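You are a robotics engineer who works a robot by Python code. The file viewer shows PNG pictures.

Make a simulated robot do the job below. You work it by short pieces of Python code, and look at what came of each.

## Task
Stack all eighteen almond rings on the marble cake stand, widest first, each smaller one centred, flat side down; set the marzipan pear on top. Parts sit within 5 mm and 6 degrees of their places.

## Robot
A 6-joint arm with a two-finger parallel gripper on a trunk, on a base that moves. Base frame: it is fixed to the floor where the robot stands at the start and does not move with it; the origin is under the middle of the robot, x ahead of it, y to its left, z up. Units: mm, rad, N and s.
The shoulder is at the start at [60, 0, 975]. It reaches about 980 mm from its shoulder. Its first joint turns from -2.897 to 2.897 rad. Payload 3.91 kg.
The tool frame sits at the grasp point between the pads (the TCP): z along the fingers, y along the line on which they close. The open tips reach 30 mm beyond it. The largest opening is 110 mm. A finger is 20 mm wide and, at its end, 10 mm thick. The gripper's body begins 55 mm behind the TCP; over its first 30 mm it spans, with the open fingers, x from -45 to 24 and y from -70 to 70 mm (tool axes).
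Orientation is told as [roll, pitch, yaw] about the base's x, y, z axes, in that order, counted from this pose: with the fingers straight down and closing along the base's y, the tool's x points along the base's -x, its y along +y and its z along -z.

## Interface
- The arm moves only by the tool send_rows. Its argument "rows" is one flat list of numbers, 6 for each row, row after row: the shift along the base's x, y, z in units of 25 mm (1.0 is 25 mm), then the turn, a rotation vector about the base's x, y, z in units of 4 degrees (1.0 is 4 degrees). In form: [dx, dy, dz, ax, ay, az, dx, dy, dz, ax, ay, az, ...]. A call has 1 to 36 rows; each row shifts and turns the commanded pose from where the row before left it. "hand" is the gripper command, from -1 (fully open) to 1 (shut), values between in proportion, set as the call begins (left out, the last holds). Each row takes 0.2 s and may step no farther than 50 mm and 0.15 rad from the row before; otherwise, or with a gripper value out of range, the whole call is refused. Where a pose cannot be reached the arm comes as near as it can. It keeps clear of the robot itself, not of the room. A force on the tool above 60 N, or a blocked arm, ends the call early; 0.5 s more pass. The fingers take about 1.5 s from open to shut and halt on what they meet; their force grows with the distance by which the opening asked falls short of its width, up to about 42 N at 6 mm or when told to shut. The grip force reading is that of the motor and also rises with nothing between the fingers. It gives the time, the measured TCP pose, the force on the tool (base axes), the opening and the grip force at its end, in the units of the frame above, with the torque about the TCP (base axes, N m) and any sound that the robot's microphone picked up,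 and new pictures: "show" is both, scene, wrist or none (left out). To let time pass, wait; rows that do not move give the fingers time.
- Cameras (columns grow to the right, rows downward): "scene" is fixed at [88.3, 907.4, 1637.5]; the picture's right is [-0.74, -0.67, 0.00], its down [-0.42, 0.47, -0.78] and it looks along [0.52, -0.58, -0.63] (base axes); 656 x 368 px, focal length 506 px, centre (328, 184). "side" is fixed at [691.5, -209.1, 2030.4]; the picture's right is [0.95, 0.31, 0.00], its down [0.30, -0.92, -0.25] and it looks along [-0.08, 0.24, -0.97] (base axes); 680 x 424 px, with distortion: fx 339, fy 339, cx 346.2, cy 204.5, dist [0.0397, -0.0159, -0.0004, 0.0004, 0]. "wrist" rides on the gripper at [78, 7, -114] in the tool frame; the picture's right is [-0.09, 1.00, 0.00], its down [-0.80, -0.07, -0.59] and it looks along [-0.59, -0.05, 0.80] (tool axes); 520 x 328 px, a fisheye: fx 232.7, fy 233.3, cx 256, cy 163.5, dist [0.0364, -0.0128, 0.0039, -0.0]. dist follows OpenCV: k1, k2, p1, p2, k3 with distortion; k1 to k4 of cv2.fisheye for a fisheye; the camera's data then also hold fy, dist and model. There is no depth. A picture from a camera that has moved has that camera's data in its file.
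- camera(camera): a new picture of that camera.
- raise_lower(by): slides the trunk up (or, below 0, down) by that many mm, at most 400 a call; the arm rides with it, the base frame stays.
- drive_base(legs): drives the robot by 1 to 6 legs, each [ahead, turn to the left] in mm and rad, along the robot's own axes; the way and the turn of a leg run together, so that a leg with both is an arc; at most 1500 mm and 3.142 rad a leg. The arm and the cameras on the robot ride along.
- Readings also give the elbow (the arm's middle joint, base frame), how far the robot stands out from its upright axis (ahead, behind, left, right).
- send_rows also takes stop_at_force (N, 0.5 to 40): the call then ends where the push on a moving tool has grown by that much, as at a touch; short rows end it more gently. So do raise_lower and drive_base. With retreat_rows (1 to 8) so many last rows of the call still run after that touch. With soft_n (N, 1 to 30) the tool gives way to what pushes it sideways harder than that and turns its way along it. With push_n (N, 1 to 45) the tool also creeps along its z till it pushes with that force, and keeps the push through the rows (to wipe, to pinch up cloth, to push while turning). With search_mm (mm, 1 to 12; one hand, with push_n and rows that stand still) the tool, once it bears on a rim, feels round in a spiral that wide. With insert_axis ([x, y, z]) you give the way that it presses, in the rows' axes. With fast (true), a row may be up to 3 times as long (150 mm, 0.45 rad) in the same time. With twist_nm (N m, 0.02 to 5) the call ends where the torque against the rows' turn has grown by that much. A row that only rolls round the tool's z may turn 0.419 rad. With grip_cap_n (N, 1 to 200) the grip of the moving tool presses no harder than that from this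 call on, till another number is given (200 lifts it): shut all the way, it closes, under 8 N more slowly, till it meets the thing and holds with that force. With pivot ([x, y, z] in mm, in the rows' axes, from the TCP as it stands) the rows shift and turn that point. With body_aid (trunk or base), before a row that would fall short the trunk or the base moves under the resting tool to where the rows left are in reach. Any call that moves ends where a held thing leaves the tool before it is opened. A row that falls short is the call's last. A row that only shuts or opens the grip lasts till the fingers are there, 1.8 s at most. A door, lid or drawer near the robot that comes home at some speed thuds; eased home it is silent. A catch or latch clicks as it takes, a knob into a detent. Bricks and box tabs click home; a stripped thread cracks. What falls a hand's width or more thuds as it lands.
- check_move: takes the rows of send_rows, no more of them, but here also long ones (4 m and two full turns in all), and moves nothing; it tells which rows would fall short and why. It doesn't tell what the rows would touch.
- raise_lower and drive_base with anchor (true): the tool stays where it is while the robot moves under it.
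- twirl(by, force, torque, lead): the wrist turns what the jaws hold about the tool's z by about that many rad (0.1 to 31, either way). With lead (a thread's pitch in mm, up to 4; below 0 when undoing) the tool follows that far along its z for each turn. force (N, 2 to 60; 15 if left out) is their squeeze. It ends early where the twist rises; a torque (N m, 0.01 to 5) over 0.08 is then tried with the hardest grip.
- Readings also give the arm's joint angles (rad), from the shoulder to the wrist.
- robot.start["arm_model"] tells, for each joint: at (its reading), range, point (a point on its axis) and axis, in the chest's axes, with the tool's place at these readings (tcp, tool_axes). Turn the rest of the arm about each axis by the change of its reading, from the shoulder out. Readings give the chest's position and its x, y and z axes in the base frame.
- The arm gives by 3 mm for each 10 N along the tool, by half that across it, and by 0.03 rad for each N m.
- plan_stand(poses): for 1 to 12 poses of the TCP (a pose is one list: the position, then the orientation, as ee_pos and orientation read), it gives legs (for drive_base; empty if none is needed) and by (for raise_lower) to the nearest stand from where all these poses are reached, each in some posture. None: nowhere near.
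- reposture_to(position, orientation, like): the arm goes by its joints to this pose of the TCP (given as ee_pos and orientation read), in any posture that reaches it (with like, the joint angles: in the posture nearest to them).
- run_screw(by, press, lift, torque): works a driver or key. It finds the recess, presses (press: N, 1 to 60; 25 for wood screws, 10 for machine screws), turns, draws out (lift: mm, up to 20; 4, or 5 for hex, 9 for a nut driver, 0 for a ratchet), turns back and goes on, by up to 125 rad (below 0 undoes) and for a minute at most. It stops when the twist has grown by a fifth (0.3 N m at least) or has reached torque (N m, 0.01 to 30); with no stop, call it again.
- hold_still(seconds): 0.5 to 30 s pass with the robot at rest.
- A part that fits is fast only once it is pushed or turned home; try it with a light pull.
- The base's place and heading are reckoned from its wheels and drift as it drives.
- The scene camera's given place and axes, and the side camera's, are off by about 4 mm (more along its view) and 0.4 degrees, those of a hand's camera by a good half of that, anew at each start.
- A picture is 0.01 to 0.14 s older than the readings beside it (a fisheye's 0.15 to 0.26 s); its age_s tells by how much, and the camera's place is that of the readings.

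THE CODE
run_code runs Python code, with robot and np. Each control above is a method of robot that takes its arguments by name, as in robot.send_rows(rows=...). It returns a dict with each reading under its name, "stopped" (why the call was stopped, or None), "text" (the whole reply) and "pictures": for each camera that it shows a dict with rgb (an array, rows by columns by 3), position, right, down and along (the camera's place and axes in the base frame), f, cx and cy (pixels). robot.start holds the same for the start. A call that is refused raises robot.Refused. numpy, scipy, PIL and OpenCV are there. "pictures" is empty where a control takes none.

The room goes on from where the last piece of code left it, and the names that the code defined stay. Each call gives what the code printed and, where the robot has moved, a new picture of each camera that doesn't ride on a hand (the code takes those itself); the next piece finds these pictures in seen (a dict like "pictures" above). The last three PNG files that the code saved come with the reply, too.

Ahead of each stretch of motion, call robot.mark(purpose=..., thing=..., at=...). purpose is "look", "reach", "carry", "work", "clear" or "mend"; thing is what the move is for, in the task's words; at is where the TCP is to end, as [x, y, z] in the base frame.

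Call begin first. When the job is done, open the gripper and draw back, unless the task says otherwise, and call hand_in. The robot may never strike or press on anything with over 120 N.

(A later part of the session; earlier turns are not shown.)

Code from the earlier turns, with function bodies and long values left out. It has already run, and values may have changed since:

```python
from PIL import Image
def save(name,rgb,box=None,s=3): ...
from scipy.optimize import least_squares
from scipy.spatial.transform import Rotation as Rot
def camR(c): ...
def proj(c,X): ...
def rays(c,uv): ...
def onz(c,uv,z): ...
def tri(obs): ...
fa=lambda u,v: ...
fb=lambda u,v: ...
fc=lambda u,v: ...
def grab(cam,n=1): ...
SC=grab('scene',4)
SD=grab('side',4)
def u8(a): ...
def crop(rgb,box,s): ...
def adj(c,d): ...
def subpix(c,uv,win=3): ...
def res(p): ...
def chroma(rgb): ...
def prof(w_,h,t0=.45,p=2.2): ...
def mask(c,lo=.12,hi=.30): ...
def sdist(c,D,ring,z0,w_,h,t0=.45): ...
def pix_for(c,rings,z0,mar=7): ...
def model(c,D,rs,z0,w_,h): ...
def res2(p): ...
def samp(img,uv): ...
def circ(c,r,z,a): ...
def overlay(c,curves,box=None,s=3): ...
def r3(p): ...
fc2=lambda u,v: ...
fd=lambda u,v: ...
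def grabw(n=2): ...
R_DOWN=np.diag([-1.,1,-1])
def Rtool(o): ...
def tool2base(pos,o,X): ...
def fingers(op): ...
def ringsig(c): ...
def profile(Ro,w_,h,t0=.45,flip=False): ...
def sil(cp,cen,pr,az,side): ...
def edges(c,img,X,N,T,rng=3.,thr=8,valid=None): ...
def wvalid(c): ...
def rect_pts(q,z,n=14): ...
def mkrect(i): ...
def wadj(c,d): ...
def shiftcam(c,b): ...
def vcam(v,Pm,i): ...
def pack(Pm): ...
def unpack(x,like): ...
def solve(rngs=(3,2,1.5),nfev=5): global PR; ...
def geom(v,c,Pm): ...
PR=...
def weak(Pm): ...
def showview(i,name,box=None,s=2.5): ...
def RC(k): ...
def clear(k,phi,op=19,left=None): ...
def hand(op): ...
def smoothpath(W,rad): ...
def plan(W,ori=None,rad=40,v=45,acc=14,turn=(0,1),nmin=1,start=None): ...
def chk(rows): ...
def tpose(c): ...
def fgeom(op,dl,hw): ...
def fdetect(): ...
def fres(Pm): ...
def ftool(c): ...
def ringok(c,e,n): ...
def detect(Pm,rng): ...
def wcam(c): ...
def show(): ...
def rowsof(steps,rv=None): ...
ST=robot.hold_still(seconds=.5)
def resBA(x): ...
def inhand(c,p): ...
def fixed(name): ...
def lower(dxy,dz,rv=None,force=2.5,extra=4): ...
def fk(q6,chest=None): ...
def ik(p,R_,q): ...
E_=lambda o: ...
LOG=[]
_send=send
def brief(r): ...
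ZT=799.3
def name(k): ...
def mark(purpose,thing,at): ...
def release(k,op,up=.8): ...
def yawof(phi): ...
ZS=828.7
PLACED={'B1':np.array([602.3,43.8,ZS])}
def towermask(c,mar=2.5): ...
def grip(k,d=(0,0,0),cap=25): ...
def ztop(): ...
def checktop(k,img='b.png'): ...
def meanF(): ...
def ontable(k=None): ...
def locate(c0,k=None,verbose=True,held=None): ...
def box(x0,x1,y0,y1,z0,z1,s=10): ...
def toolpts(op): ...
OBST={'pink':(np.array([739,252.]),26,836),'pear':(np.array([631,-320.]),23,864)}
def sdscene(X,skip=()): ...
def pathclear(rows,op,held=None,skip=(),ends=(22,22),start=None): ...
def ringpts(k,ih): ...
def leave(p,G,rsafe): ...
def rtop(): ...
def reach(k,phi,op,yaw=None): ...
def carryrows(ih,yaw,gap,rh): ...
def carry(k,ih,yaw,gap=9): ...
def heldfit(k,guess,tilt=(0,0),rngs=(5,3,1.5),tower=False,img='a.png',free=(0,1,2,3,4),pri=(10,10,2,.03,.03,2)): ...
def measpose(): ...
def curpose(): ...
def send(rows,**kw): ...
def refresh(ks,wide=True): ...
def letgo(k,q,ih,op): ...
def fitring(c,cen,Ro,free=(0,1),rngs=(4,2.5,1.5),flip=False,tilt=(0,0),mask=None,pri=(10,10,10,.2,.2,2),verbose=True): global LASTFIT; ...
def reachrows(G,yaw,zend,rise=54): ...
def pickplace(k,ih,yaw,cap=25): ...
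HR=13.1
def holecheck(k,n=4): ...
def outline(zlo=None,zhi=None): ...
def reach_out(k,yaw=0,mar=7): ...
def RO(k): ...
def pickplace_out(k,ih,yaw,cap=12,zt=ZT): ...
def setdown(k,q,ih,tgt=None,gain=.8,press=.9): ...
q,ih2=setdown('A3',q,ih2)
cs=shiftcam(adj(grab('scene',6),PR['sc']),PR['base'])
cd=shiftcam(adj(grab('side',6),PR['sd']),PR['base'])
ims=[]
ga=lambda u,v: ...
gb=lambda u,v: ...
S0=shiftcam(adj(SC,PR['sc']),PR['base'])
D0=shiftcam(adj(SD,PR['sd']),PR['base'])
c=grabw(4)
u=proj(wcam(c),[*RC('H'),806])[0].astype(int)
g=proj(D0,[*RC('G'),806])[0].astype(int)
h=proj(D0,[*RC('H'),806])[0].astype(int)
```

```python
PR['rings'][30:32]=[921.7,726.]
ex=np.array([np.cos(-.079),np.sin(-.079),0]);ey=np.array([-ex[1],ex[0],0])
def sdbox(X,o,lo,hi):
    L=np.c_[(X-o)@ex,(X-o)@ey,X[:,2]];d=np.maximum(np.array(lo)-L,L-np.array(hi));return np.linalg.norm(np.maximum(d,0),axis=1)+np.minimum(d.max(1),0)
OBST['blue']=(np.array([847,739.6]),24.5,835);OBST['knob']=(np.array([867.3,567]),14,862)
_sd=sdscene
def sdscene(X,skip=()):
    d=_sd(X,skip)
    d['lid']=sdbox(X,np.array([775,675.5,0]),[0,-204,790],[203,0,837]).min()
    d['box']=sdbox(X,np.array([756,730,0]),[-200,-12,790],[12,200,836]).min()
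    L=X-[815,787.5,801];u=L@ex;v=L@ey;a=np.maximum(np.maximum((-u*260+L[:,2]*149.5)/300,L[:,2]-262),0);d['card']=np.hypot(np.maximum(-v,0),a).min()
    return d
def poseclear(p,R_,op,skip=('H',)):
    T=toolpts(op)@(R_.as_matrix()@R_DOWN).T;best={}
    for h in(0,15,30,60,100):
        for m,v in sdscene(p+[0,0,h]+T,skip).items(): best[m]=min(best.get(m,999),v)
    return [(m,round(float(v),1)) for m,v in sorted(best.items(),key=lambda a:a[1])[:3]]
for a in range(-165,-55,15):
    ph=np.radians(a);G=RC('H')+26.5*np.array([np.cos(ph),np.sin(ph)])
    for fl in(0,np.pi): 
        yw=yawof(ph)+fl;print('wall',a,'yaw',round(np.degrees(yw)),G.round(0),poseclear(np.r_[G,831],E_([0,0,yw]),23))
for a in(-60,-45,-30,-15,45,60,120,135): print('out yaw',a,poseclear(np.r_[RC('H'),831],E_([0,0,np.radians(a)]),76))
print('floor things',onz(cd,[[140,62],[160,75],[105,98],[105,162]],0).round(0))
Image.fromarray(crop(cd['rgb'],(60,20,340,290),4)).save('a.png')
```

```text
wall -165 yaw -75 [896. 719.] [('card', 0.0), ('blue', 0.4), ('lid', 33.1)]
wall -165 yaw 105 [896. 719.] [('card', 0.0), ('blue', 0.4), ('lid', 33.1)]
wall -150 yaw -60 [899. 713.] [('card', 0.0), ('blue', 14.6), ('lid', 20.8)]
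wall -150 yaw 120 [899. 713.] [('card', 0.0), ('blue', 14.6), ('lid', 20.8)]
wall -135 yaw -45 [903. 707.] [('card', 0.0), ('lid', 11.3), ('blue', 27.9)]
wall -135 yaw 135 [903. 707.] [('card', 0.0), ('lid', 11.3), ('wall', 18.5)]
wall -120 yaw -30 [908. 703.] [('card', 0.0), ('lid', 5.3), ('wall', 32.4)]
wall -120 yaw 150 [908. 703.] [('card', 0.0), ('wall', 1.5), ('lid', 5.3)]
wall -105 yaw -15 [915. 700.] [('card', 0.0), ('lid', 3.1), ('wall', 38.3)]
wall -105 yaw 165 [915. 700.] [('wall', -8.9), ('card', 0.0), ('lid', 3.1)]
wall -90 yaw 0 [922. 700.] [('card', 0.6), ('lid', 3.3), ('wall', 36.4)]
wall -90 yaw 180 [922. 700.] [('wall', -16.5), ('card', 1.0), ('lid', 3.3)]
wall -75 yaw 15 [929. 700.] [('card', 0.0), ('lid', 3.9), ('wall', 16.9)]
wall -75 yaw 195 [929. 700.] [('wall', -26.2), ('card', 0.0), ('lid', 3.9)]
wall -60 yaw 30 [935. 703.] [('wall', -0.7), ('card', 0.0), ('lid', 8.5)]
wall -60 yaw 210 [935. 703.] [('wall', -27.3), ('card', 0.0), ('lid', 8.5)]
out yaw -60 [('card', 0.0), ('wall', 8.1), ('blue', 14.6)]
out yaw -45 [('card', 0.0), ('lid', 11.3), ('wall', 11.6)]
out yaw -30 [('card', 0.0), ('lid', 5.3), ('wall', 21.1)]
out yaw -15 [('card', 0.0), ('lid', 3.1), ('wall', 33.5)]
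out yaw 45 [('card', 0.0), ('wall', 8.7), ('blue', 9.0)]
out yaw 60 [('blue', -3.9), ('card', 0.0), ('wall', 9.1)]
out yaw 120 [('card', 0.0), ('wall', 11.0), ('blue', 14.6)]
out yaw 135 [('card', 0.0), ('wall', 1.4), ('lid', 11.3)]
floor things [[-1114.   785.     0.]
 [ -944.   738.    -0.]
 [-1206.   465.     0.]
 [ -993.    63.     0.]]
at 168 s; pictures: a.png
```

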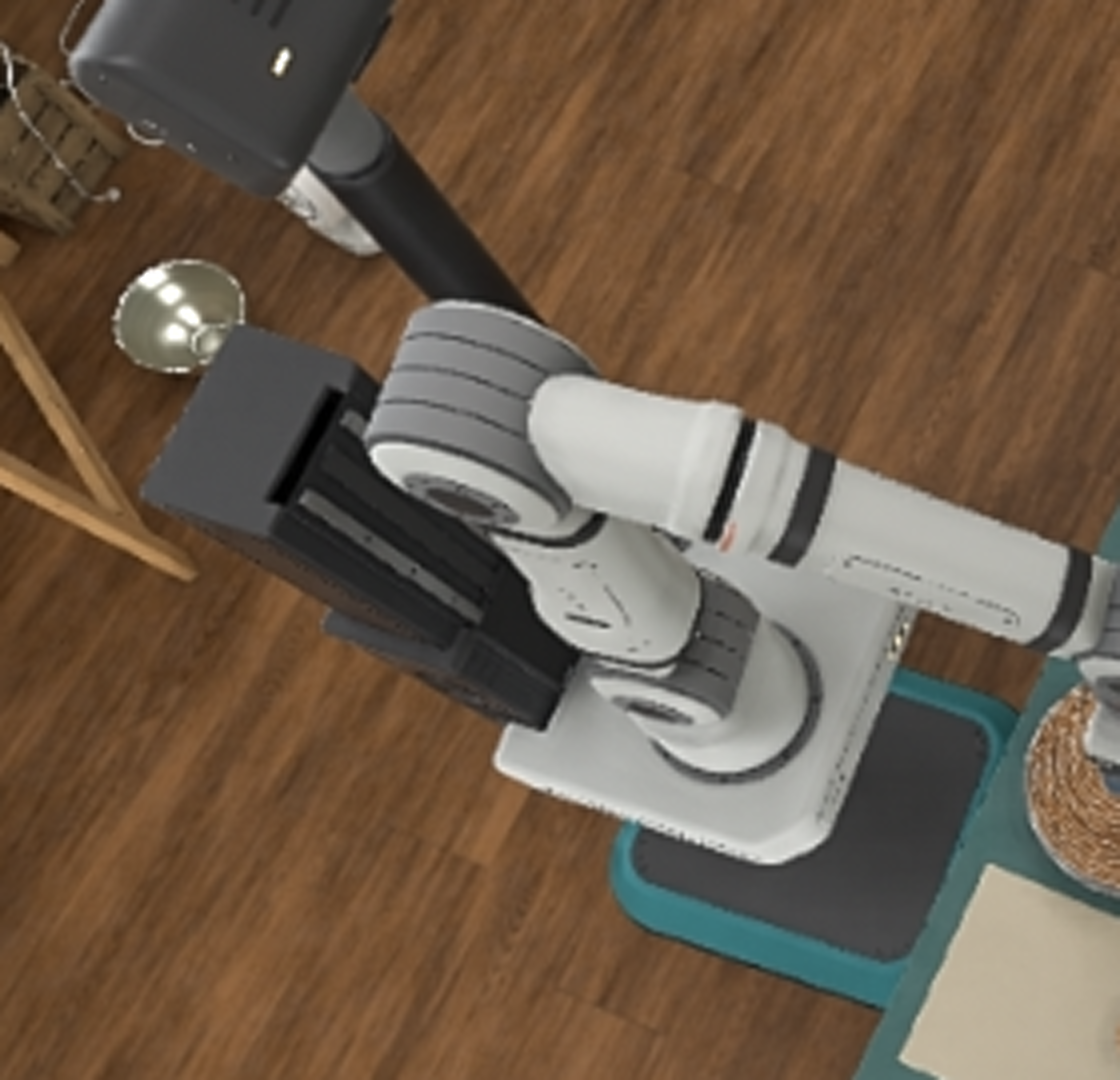

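```python
def leanpose(C,yaw,al,zt=ZT-.4,tip=1.6,back=4.):
    """tool pose with the hand leaning by al about the closing line; al>0 leans toward the camera side"""
    R_=Rot.from_euler('z',yaw)*Rot.from_euler('y',-al);Rt=R_.as_matrix()@R_DOWN;sg=1 if al>0 else -1
    corner=Rt@[10*sg,0,30];hx=Rot.from_euler('z',yaw).apply([-1,0,0])*sg
    f=min(1,abs(al)/.3);p=np.r_[C,zt+tip]+hx*(10-f*(10-back))-corner
    return p,R_
res_=[]
for al in np.radians([-25,-18,-12,12,18,25]):
    for a in range(-180,180,10):
        yw=np.radians(a)
        if abs(a)>125: continue
        for kind in('out','w+','w-'):
            C=RC('H')+{'out':0,'w+':26.5,'w-':-26.5}[kind]*np.array([-np.sin(yw),np.cos(yw)]);p,R_=leanpose(C,yw,al)
            pc=poseclear(p,R_,77 if kind=='out' else 25);wr=p+R_.apply([0,0,205])
            res_.append((pc[0][1],kind,a,round(np.degrees(al)),pc,wr.round(0)))
res_.sort(key=lambda r:-r[0])
for kind in('out','w'):
    for r in [r for r in res_ if r[1].startswith(kind)][:10]: print(r[1:])
```

```text
('out', 90, 25, [('blue', 1.1), ('knob', 12.8), ('wall', 14.6)], array([ 922.,  632., 1018.]))
('out', 100, 18, [('blue', 0.2), ('wall', 2.8), ('card', 12.7)], array([ 933.,  660., 1027.]))
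('out', -90, -25, [('card', 0.0), ('blue', 1.1), ('wall', 14.3)], array([ 922.,  632., 1018.]))
('out', 120, -25, [('card', 0.0), ('blue', 4.2), ('lid', 22.8)], array([ 875.,  808., 1018.]))
('out', -80, -18, [('card', 0.0), ('blue', 0.2), ('wall', 1.6)], array([ 933.,  660., 1027.]))
('out', 110, -18, [('card', 0.0), ('blue', 1.5), ('wall', 24.8)], array([ 899.,  789., 1027.]))
('out', 120, -18, [('card', 0.0), ('blue', 9.1), ('lid', 22.1)], array([ 888.,  784., 1027.]))
('out', 110, -12, [('card', 0.0), ('blue', 2.7), ('wall', 20.1)], array([ 906.,  768., 1032.]))
('out', 120, -12, [('card', 0.0), ('blue', 11.7), ('lid', 22.6)], array([ 899.,  765., 1032.]))
('out', -70, 12, [('card', 0.0), ('blue', 2.7), ('wall', 17.5)], array([ 906.,  768., 1032.]))
('w-', 50, 25, [('wall', 9.6), ('knob', 9.9), ('lid', 10.3)], array([ 881.,  637., 1018.]))
('w+', -120, -25, [('wall', 7.6), ('card', 8.8), ('lid', 16.9)], array([ 898.,  631., 1018.]))
('w+', 110, 12, [('blue', 5.1), ('card', 5.2), ('wall', 21.8)], array([ 912.,  675., 1032.]))
('w-', 40, 25, [('lid', 4.9), ('card', 11.4), ('wall', 19.8)], array([ 867.,  645., 1018.]))
('w+', 110, 18, [('blue', 4.1), ('wall', 10.7), ('card', 12.7)], array([ 920.,  654., 1027.]))
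('w-', 40, 18, [('card', 2.9), ('lid', 8.5), ('wall', 11.2)], array([ 887.,  663., 1027.]))
('w-', 50, 18, [('wall', 2.6), ('card', 6.8), ('lid', 14.3)], array([ 899.,  658., 1027.]))
('w-', 60, 25, [('wall', 2.2), ('knob', 10.1), ('lid', 16.9)], array([ 898.,  631., 1018.]))
('w-', 0, 12, [('card', 2.1), ('lid', 2.2), ('blue', 36.8)], array([ 877.,  700., 1032.]))
('w-', 0, 18, [('lid', 2.1), ('card', 2.8), ('blue', 34.1)], array([ 855.,  700., 1027.]))
at 168 s; pictures: none, as the robot has not moved
```

```python
def wire(x0,x1,y0,y1,z0,z1):
    o=[]
    for t_ in np.linspace(0,1,25):
        for a in(0,1):
            for b in(0,1): o+=[[t_,a,b],[a,t_,b],[a,b,t_]]
    return np.array([x0,y0,z0])+np.array(o)*[x1-x0,y1-y0,z1-z0]
p,R_=curpose();Rt=R_.as_matrix()@R_DOWN
cv=[(p+wire(-45,24,-70,70,-85,-55)@Rt.T,(255,0,0)),(p+wire(-35,35,-65,65,-125,-85)@Rt.T,(0,255,0)),(p+wire(65,100,-12,26,-140,-105)@Rt.T,(255,255,0))]
for z,r in((-150,45),(-205,55)): cv.append((p+circ([0,0],r,z,np.linspace(0,6.28,50))@Rt.T,(0,0,255)))
Image.fromarray(np.hstack([overlay(cs,cv,(380,0,480,150),7),crop(cs['rgb'],(380,0,480,150),7)])).save('a.png')
Image.fromarray(np.hstack([overlay(cd,cv,(305,145,385,235),9),crop(cd['rgb'],(305,145,385,235),9)])).save('b.png')
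```

```text
at 168 s; pictures: a.png, b.png
```

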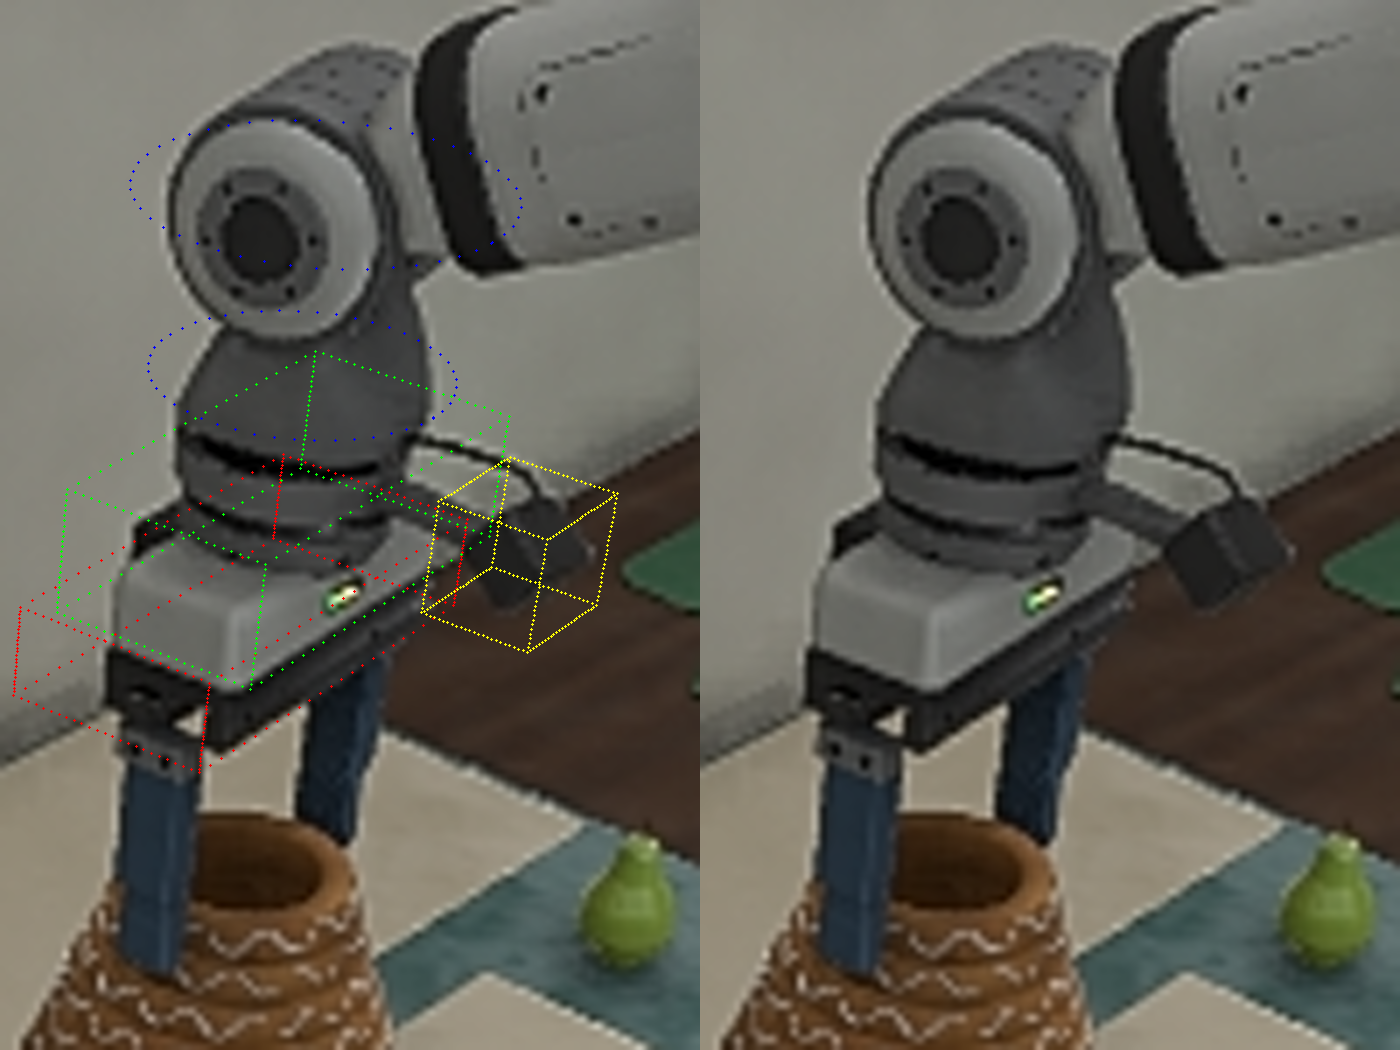

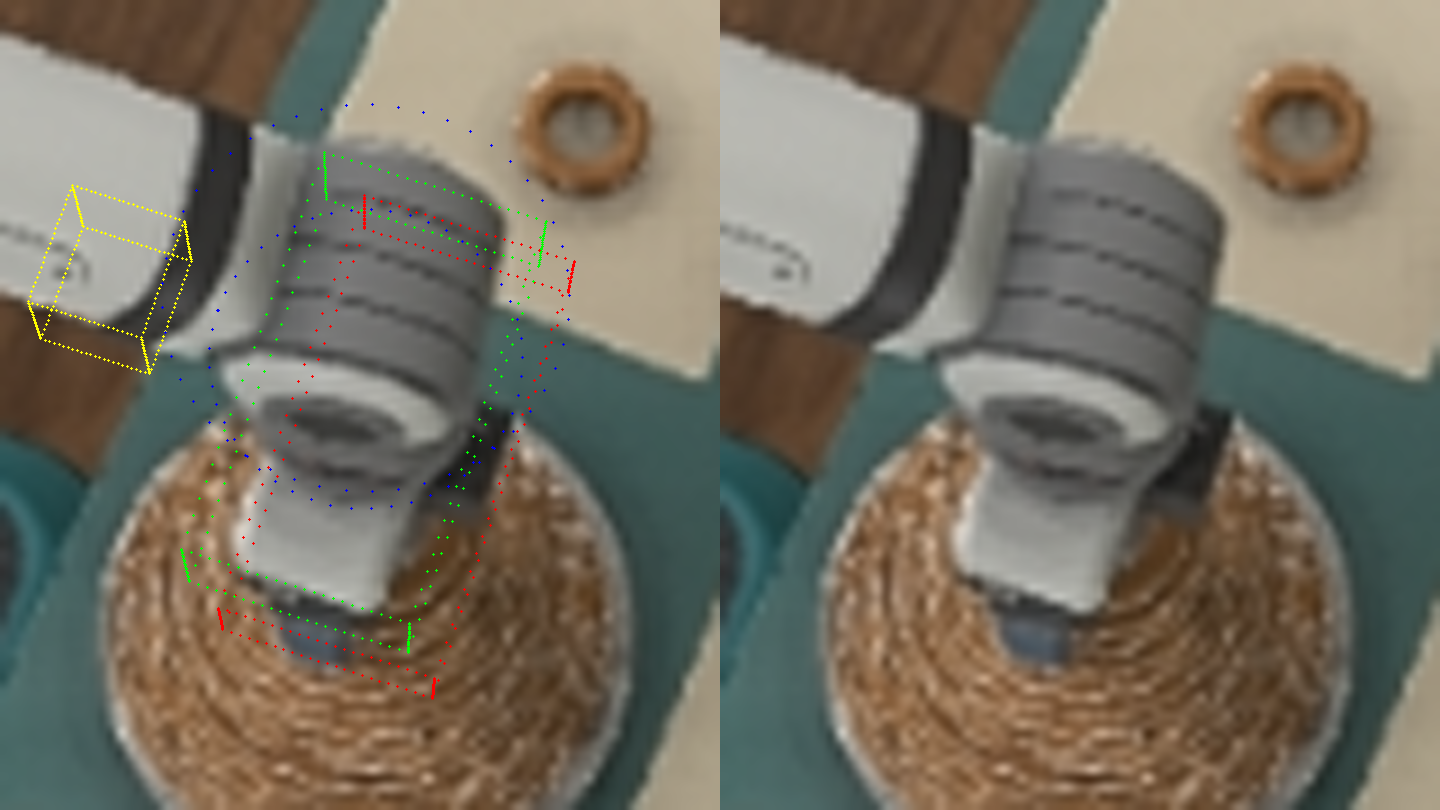

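```python
def cyl(r,z0,z1): return np.vstack([circ([0,0],r,z,np.arange(24)*np.pi/12) for z in np.linspace(z0,z1,max(2,int(abs(z1-z0)/12)))])
def toolpts(op):
    h=op/2
    return np.vstack([box(-10,10,h,h+10,0,30,5),box(-10,10,-h-10,-h,0,30,5),box(-10,10,h,h+16,-60,0),box(-10,10,-h-16,-h,-60,0),box(-24,25,-64,64,-102,-55),box(-46,-22,-25,25,-102,-55),box(62,102,-12,27,-145,-98,12),box(30,70,-5,20,-135,-112),cyl(39,-100,-170),cyl(54,-168,-243)])
res_=[]
for al in np.radians([-18,-10,0,10,18]):
    for a in range(-120,121,10):
        yw=np.radians(a)
        for kind in('out','w+','w-'):
            C=RC('H')+{'out':0,'w+':26.5,'w-':-26.5}[kind]*np.array([-np.sin(yw),np.cos(yw)]);p,R_=leanpose(C,yw,al if al else 1e-6)
            if al==0: p[:2]=C
            pc=poseclear(p,R_,77 if kind=='out' else 25);wr=p+R_.apply([0,0,205])
            res_.append((pc[0][1],kind,a,round(np.degrees(al)),pc,wr.round(0)))
res_.sort(key=lambda r:-r[0])
for kind in('out','w'):
    for r in [r for r in res_ if r[1].startswith(kind)][:10]: print(r[1:])
for r in [r for r in res_ if r[3]==0][:6]: print(r[1:])
```

```text
('out', 120, 10, [('card', 6.6), ('blue', 12.6), ('wall', 15.7)], array([ 940.,  694., 1034.]))
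('out', 110, 10, [('blue', 5.9), ('card', 11.7), ('wall', 21.7)], array([ 935.,  691., 1034.]))
('out', 40, 18, [('card', 5.8), ('blue', 8.6), ('lid', 11.7)], array([ 870.,  683., 1027.]))
('out', 110, 18, [('blue', 4.4), ('wall', 12.0), ('card', 19.1)], array([ 945.,  663., 1027.]))
('out', 50, 10, [('blue', 3.8), ('card', 5.8), ('lid', 19.5)], array([ 898.,  697., 1034.]))
('out', 50, 18, [('blue', 2.4), ('card', 12.5), ('lid', 17.0)], array([ 879.,  675., 1027.]))
('out', 100, 18, [('blue', 0.9), ('wall', 21.4), ('card', 24.4)], array([ 933.,  660., 1027.]))
('out', 100, 10, [('blue', 0.3), ('card', 13.8), ('wall', 25.2)], array([ 928.,  689., 1034.]))
('out', 90, 18, [('blue', 0.2), ('card', 28.0), ('wall', 29.7)], array([ 922.,  659., 1027.]))
('out', 120, 18, [('wall', 0.2), ('blue', 10.9), ('card', 13.0)], array([ 955.,  668., 1027.]))
('w-', 50, 10, [('wall', 17.3), ('lid', 19.3), ('card', 21.2)], array([ 918.,  680., 1034.]))
('w-', 50, 18, [('lid', 16.7), ('wall', 23.2), ('card', 29.4)], array([ 899.,  658., 1027.]))
('w-', 60, 18, [('wall', 15.5), ('lid', 23.5), ('card', 32.8)], array([ 911.,  655., 1027.]))
('w-', -50, -10, [('lid', 14.1), ('card', 14.8), ('blue', 20.8)], array([ 925.,  680., 1034.]))
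('w-', 40, 10, [('lid', 13.6), ('card', 17.6), ('wall', 25.9)], array([ 910.,  682., 1034.]))
('w+', 120, 10, [('blue', 12.5), ('lid', 19.9), ('card', 21.6)], array([ 917.,  680., 1034.]))
('w+', 120, 0, [('card', 11.9), ('blue', 14.7), ('lid', 22.5)], array([ 899.,  713., 1036.]))
('w-', 40, 18, [('lid', 11.3), ('card', 24.7), ('wall', 33.2)], array([ 887.,  663., 1027.]))
('w-', 60, 10, [('wall', 11.2), ('card', 22.9), ('lid', 26.3)], array([ 926.,  680., 1034.]))
('w-', -60, -18, [('blue', 10.7), ('card', 11.7), ('lid', 17.3)], array([ 932.,  655., 1027.]))
('w+', 120, 0, [('card', 11.9), ('blue', 14.7), ('lid', 22.5)], array([ 899.,  713., 1036.]))
('w-', 50, 0, [('wall', 10.5), ('card', 11.6), ('lid', 21.9)], array([ 942.,  709., 1036.]))
('w-', 40, 0, [('card', 9.3), ('lid', 15.7), ('wall', 17.5)], array([ 939.,  706., 1036.]))
('w-', -50, 0, [('card', 8.8), ('lid', 16.2), ('blue', 23.9)], array([ 901.,  709., 1036.]))
('w-', 30, 0, [('card', 8.4), ('lid', 10.9), ('wall', 27.0)], array([ 935.,  703., 1036.]))
('w-', -30, 0, [('lid', 8.0), ('card', 8.3), ('blue', 38.1)], array([ 908.,  703., 1036.]))
at 168 s; pictures: none, as the robot has not moved
```

```python
PLACED['A3'][2]=ZS+14*HR-.6;PLACED['G'][2]=ZS+13*HR-.3
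p,_=curpose();rows=np.vstack([plan([[p[0],p[1],p[2]+55],[630,150,p[2]+52],[690,390,1030]],[0,0,np.radians(15)],rad=[24,50],turn=(.25,1)),np.zeros((1,6))])
print(chk(rows));assert pathclear(rows,88)>5
mark('reach',name('H'),[690,390,1030]);send(rows)
holecheck('A3');outline();
```

```text
every row is in reach
  path clearance [('tower', 17.0), ('pink', 176.2), ('rack3', 182.3)] 14 rows
171.3 F [-0.5, -0.4, -0.6] M [0.02, 0.02, -0.01] open 88.0 grip 0.1 []
  tcp [ 691.8  390.1 1030.8] [-0.002  0.003  0.259] err [1.8 0.1 0.8]
  hole check A3 off axis [-2.7 -0.3] dR 0.6 n 60
  outline offset [np.float64(0.1), np.float64(-1.2), np.float64(-0.5), np.float64(-1.1), np.float64(0.0), np.float64(0.9), np.float64(2.3), np.float64(1.3), np.float64(2.4), np.float64(1.7), np.float64(2.9), np.float64(2.6), np.float64(1.0), np.float64(0.5), np.float64(-0.5)]
at 171 s; pictures: scene, side
```

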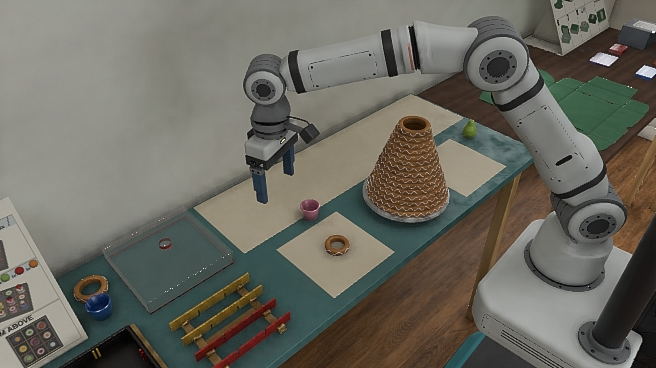

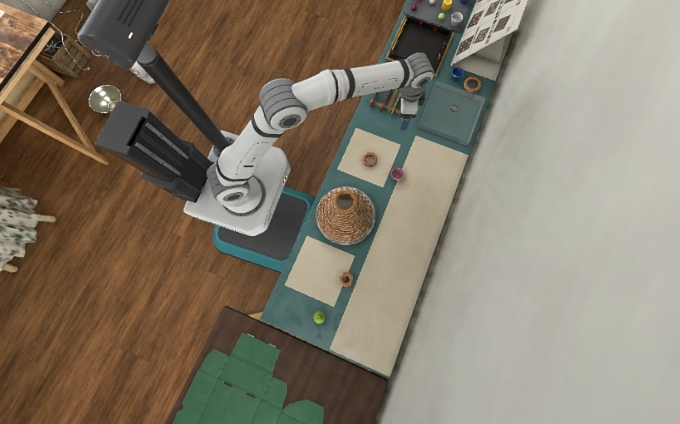

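```python
WA=grabw(3);ccA,dtA=locate(WA);PA=curpose()
cd,X=holecheck('A3');Image.fromarray(np.hstack([overlay(cd,[(X,(0,0,255))],(325,180,365,220),14),crop(cd['rgb'],(325,180,365,220),14)])).save('b.png')
mark('reach',name('H'),PA[0])
r=robot.drive_base(legs=[[0,1.225],[277,0]],anchor=True);ST=r;print(r['text'])
ST=robot.hold_still(seconds=.5)
WB=grabw(3);print(tpose(WB)[0],tpose(WA)[0])
Image.fromarray(np.vstack([crop(WA['rgb'],(0,0,520,220),2.6),crop(WB['rgb'],(0,0,520,220),2.6)])).save('a.png')
```

```text
located: tips shift [-1.3 -0.3  1.2] n 108
  hole check A3 off axis [-2.7 -0.3] dR 0.6 n 60
time: 187.9
ee_pos: [706.3, 381.8, 1032.3]
orientation: [-0.001, 0.0, 0.232]
contact_force: [-0.2, 0.7, -0.4]
moment: [0.03, 0.02, 0.04]
opening: 88.0
grip_force: 0.1
joint angles: [1.038, 0.04, 0.0, 2.007, -0.002, 1.094, -0.045]
elbow: [364.6, 317.9, 1372.7]
trunk travel left (down, up): [-400.0, 210.0]
robot x, y, heading: [293.5, 253.4, 1.229]
stands out: [323.0, 260.0, 263.0, 400.0]
chest position: [293.1, 252.7, 975.5]
chest axes: [[0.3384, 0.941, -0.0001], [-0.941, 0.3384, -0.0001], [0.0, 0.0001, 1.0]]
[ 708.52239758  380.29966877 1032.64450055] [ 691.81510549  390.0695761  1030.80669305]
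at 188 s; pictures: scene, side, b.png, a.png
```

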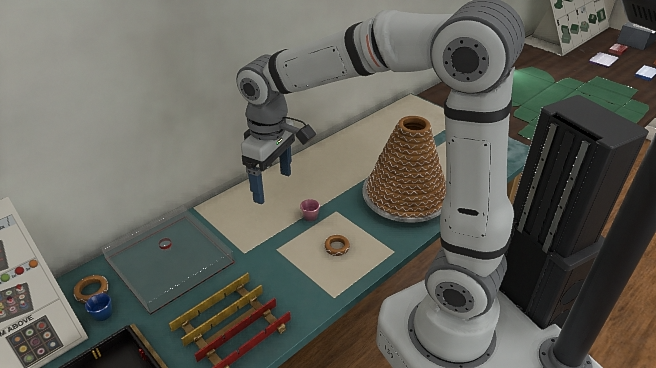

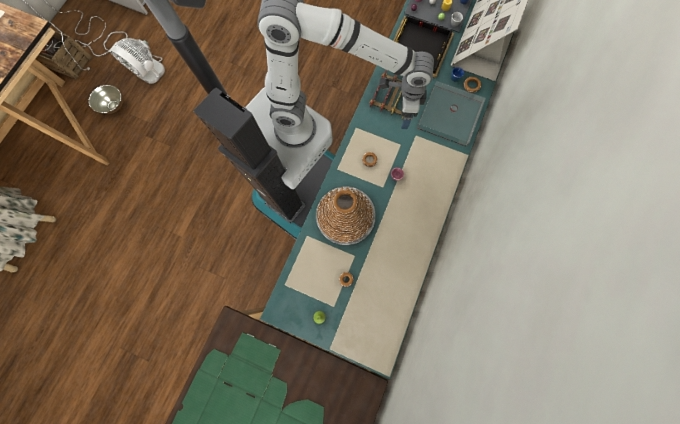

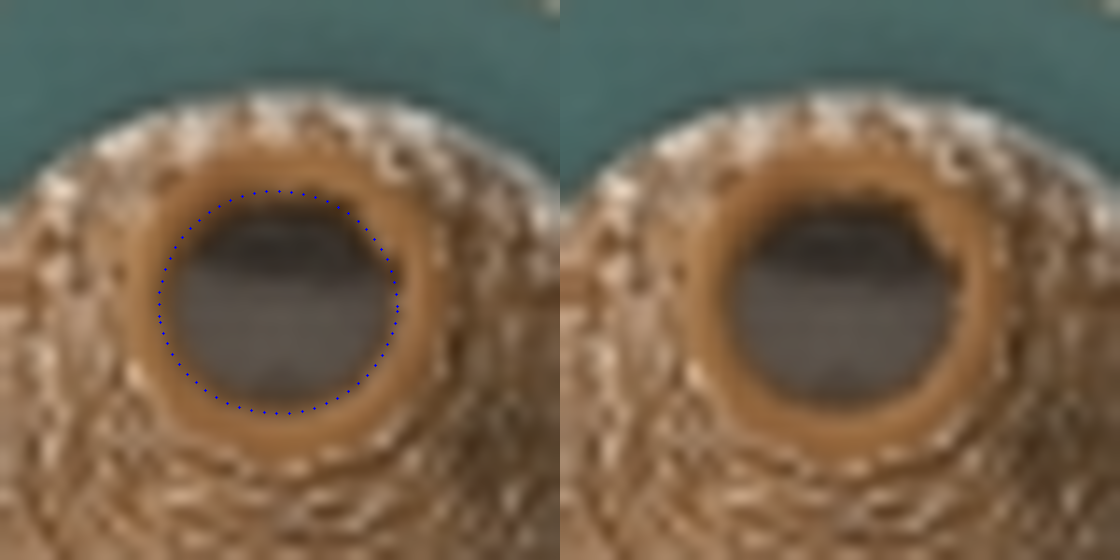

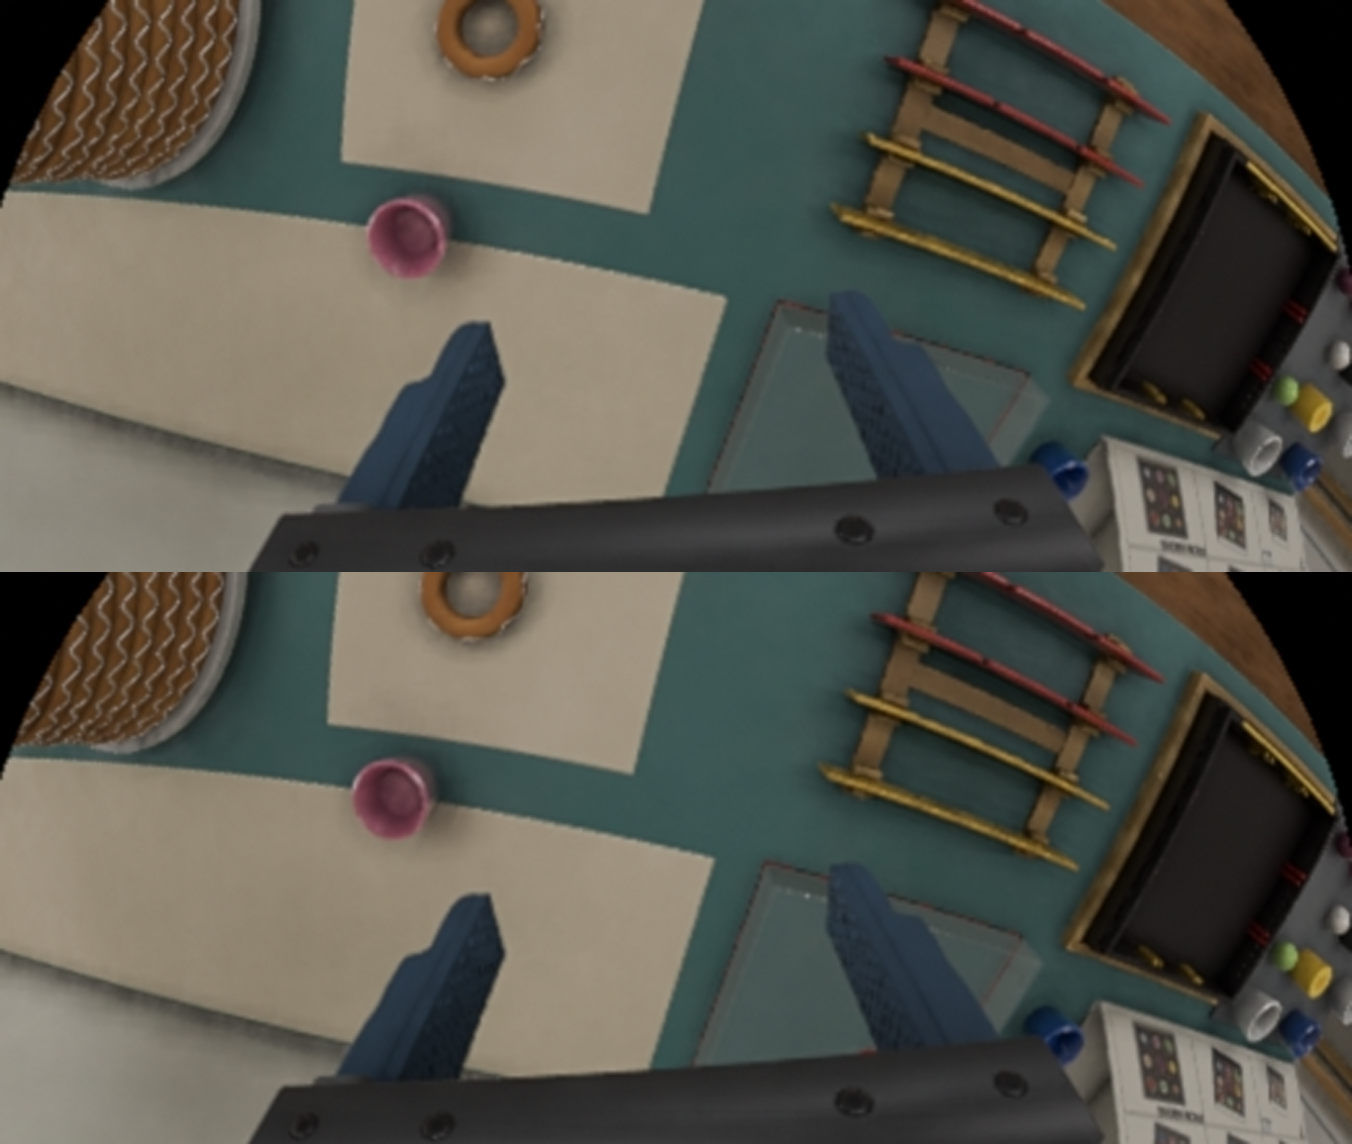

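```python
def papcorner(i,sx,sy):
    cx,cy,a,hx,hy=PR['pap'].reshape(3,5)[i];return np.array([cx+sx*hx*np.cos(a)-sy*hy*np.sin(a),cy+sx*hx*np.sin(a)+sy*hy*np.cos(a),PR['zt'][0]])
TF=np.zeros(3);O2=np.array([700.,380,0])
def tomap(c,tf=None):
    tf=TF if tf is None else tf;c=dict(c);Rz=Rot.from_rotvec([0,0,tf[2]]).as_matrix()
    c['position']=Rz@(np.array(c['position'])-O2)+O2+[tf[0],tf[1],0];c['right'],c['down'],c['along']=camR(c)@Rz.T;return c
def toreck(p): return Rot.from_rotvec([0,0,-TF[2]]).apply(np.asarray(p,float)-O2-[TF[0],TF[1],0])+O2
uv=np.array([[714,858-572],[633,774-572],[328,723-572]],float);uv=(uv+.5)/2.6-.5;XC=np.array([papcorner(2,-1,1),papcorner(0,1,1),papcorner(0,1,-1)])
s=least_squares(lambda tf:(proj(wcam(tomap(WB,tf)),XC)-uv).ravel(),np.zeros(3),x_scale=[1,1,.01]);TF=s.x;print(TF,s.fun.round(1))
for it in range(3):
    c=tomap(WB);cc,dt=locate(c);c0=wcam(c);dR=Rot.from_matrix(camR(cc).T@camR(c0)).as_rotvec()
    # carry the correction over to the table plane
    X=np.array([720,380,799.]);Xn=cc['position']+camR(cc).T@camR(c0)@(X-c0['position']);TF=TF+np.r_[(Xn-X)[:2],dR[2]];print(TF,dR.round(4),(Xn-X).round(1))
_grabw=grabw
def grabw(n=2): return tomap(_grabw(n))
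def measpose():
    c=tomap(robot.camera(camera='wrist')['pictures']['wrist']);p,Rt=tpose(c);return p,Rot.from_matrix(Rt@R_DOWN)
def rrows(rows):
    rows=np.asarray(rows,float).reshape(-1,6);Rz=Rot.from_rotvec([0,0,-TF[2]]);return np.c_[Rz.apply(rows[:,:3]),Rz.apply(rows[:,3:])]
__send=_send
def _send(rows,**kw): return __send(rrows(rows),**kw)
def chk(rows): return robot.check_move(rows=[float(x) for x in rrows(rows).ravel()])['text']
def mark(purpose,thing,at): robot.mark(purpose=purpose,thing=thing,at=[round(float(x),1) for x in toreck(at)])
LOG1=LOG;LOG=[]
print(curpose()[0],curpose()[1].as_euler('xyz'))
Rz=Rot.from_rotvec([0,0,TF[2]]);print('chest in map',Rz.apply(np.array(ST['chest position'])-O2)+O2+[TF[0],TF[1],0],'heading',1.2256+TF[2])
cs=fixed('scene');p,R_=curpose();F=p+fingers(88)@(R_.as_matrix()@R_DOWN).T
Image.fromarray(overlay(cs,[(F,(255,0,0))],(230,130,320,220),9)).save('a.png')
cd=fixed('side');Image.fromarray(crop(cd['rgb'],(220,60,400,260),5)).save('b.png')
```

```text
[-13.38391154  17.89219061   0.03044035] [ 0.3 -0.  -0.1  0.2 -0.3 -0.1]
  located: tips shift [-0.1  0.1  0.3] n 103
[-13.58893763  18.13449072   0.02704043] [ 0.001   0.0001 -0.0034] [-0.2  0.2  0.3]
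  located: tips shift [0.1 0.1 0.2] n 102
[-13.42676818  18.26820425   0.02635394] [ 0.0003 -0.0002 -0.0007] [0.2 0.1 0.2]
  located: tips shift [0.  0.  0.2] n 102
[-13.38287218  18.29981646   0.02616926] [ 0.0001 -0.     -0.0002] [0.  0.  0.2]
[ 695.12876616  398.82238199 1032.64450055] [-0.00033002 -0.00181962  0.25382018]
chest in map [284.57385222 260.9328097  974.9       ] heading 1.251769256864923
at 188 s; pictures: a.png, b.png
```

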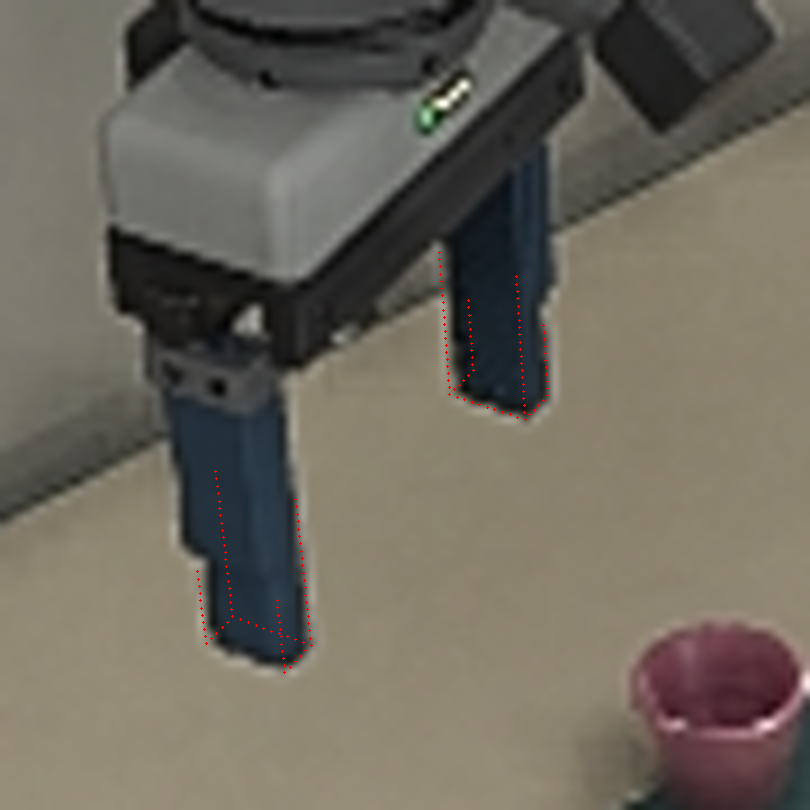

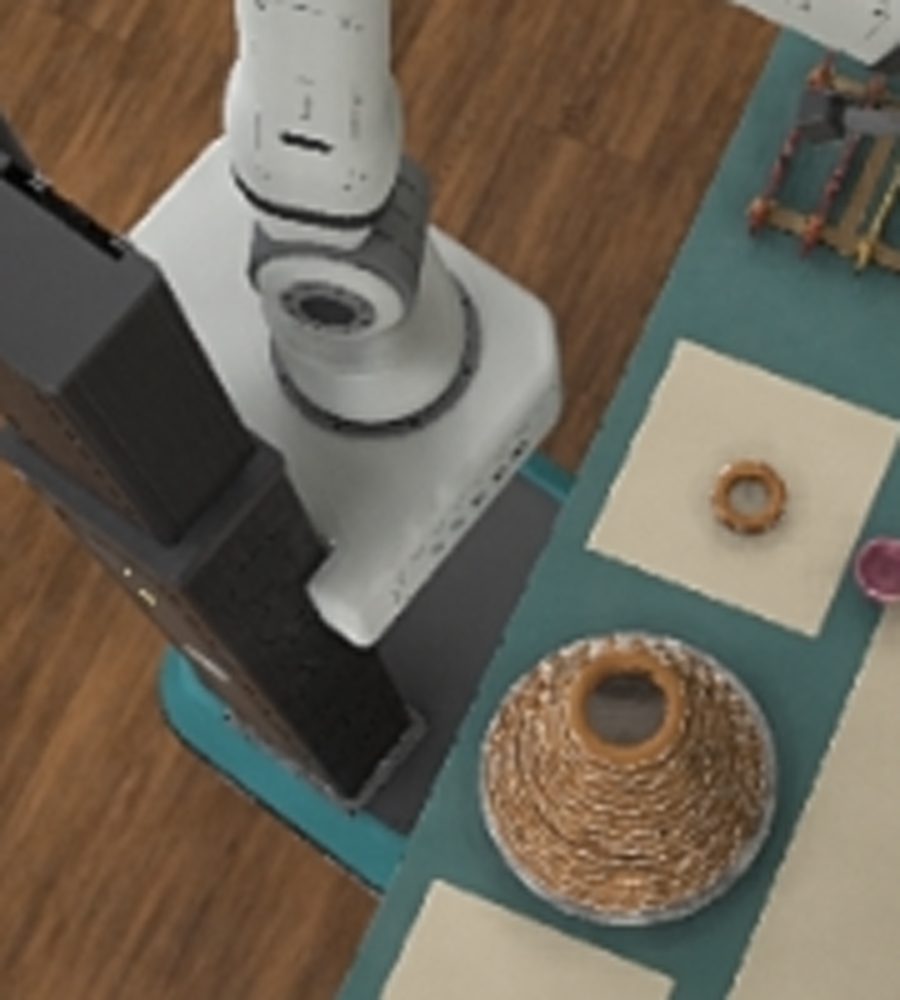

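```python
YH,AH=np.radians(48),np.radians(11)
def hgrasp(C): return leanpose(C-25*np.array([-np.sin(YH),np.cos(YH)]),YH,AH,tip=1.8,back=8.5)
pg,RH=hgrasp(RC('H'));print(pg,poseclear(pg,RH,28))
hov=pg+[0,0,42];rows=np.vstack([plan([[pg[0]-25,pg[1]-40,945],hov+[0,0,25],hov],RH,rad=[50,20],turn=(0,.75),acc=12),np.zeros((2,6))])
print(chk(rows));assert pathclear(rows,60,ends=(0,0))>0;pathclear(rows,28,ends=(0,0))
```

```text
[936.96771761 705.5946045  832.05690546] [('lid', 15.5), ('wall', 22.5), ('card', 22.7)]
every row is in reach
  path clearance [('lid', 16.2), ('wall', 22.5), ('card', 22.7)] 16 rows
  path clearance [('wall', 22.5), ('card', 22.7), ('lid', 25.6)] 16 rows
at 188 s; pictures: scene, side
```

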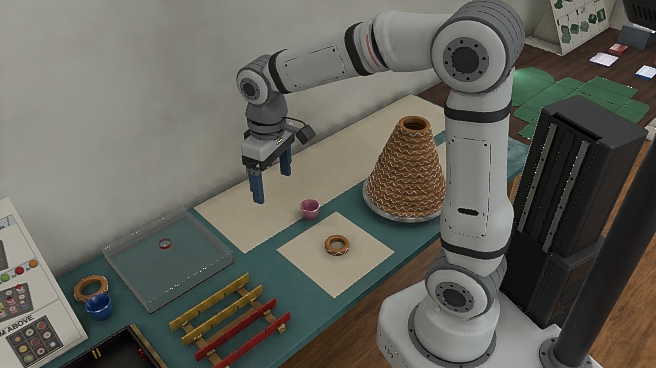

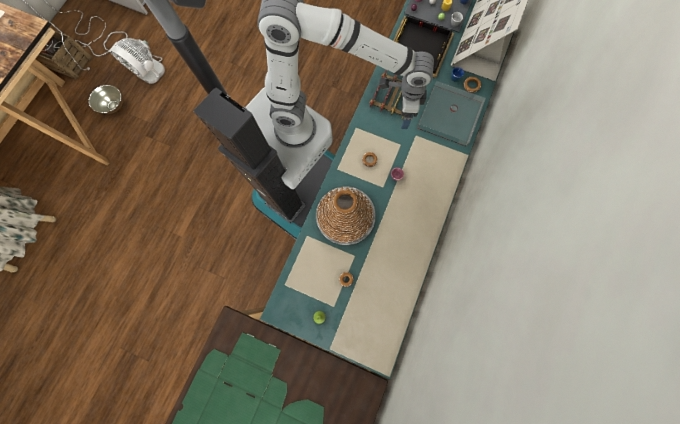

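```python
mark('reach',name('H'),pg);send(rows,hand=hand(28))
c=grabw(3);cc=wcam(c)
for fl in(False,True): q,X=fitring(cc,[*RC('H'),ZT-.4],RO('H'),(0,1,2),rngs=(7,4,2.5,1.5),flip=fl)
q,X=fitring(cc,[*RC('H'),ZT-.4],RO('H'),(0,1,5),rngs=(7,4,2.5,1.5))
L=lambda a,b:np.linspace(a,b,40)
cv=[(X[::2],(0,0,255)),(circ([847,739.6],24,834,np.linspace(0,6.28,40)),(255,0,0)),(L([815,787.7,801.6],[963.6,775.5,1061.5]),(255,0,0)),(L([774.3,675.3,799],[975.8,659.2,799]),(255,255,0))]
Image.fromarray(overlay(cc,cv,(0,0,520,230),3)).save('a.png');Image.fromarray(crop(c['rgb'],(220,60,350,170),9)).save('b.png');WH=c
```

```text
192.1 F [0.2, 0.4, -0.6] M [0.01, -0.01, 0.0] open 36.9 grip 0.0 ['mean force: [0.51, 0.25, -0.03]']
  tcp [934.5 708.8 874.1] [-0.004 -0.191  0.844] err [-2.5  3.2  0.1]
  fit [923.6 726.3 798. ] tilt deg [0. 0.] R 32.6 sd [0.182 0.248 0.477] n 157 rms 0.65
  fit [923.5 726.2 793.8] tilt deg [0. 0.] R 32.6 sd [0.177 0.235 0.463] n 159 rms 0.44
  fit [923.3 725.9 798.9] tilt deg [0. 0.] R 32.3 sd [0.104 0.107 0.075] n 157 rms 0.56
at 192 s; pictures: scene, side, a.png, b.png
```

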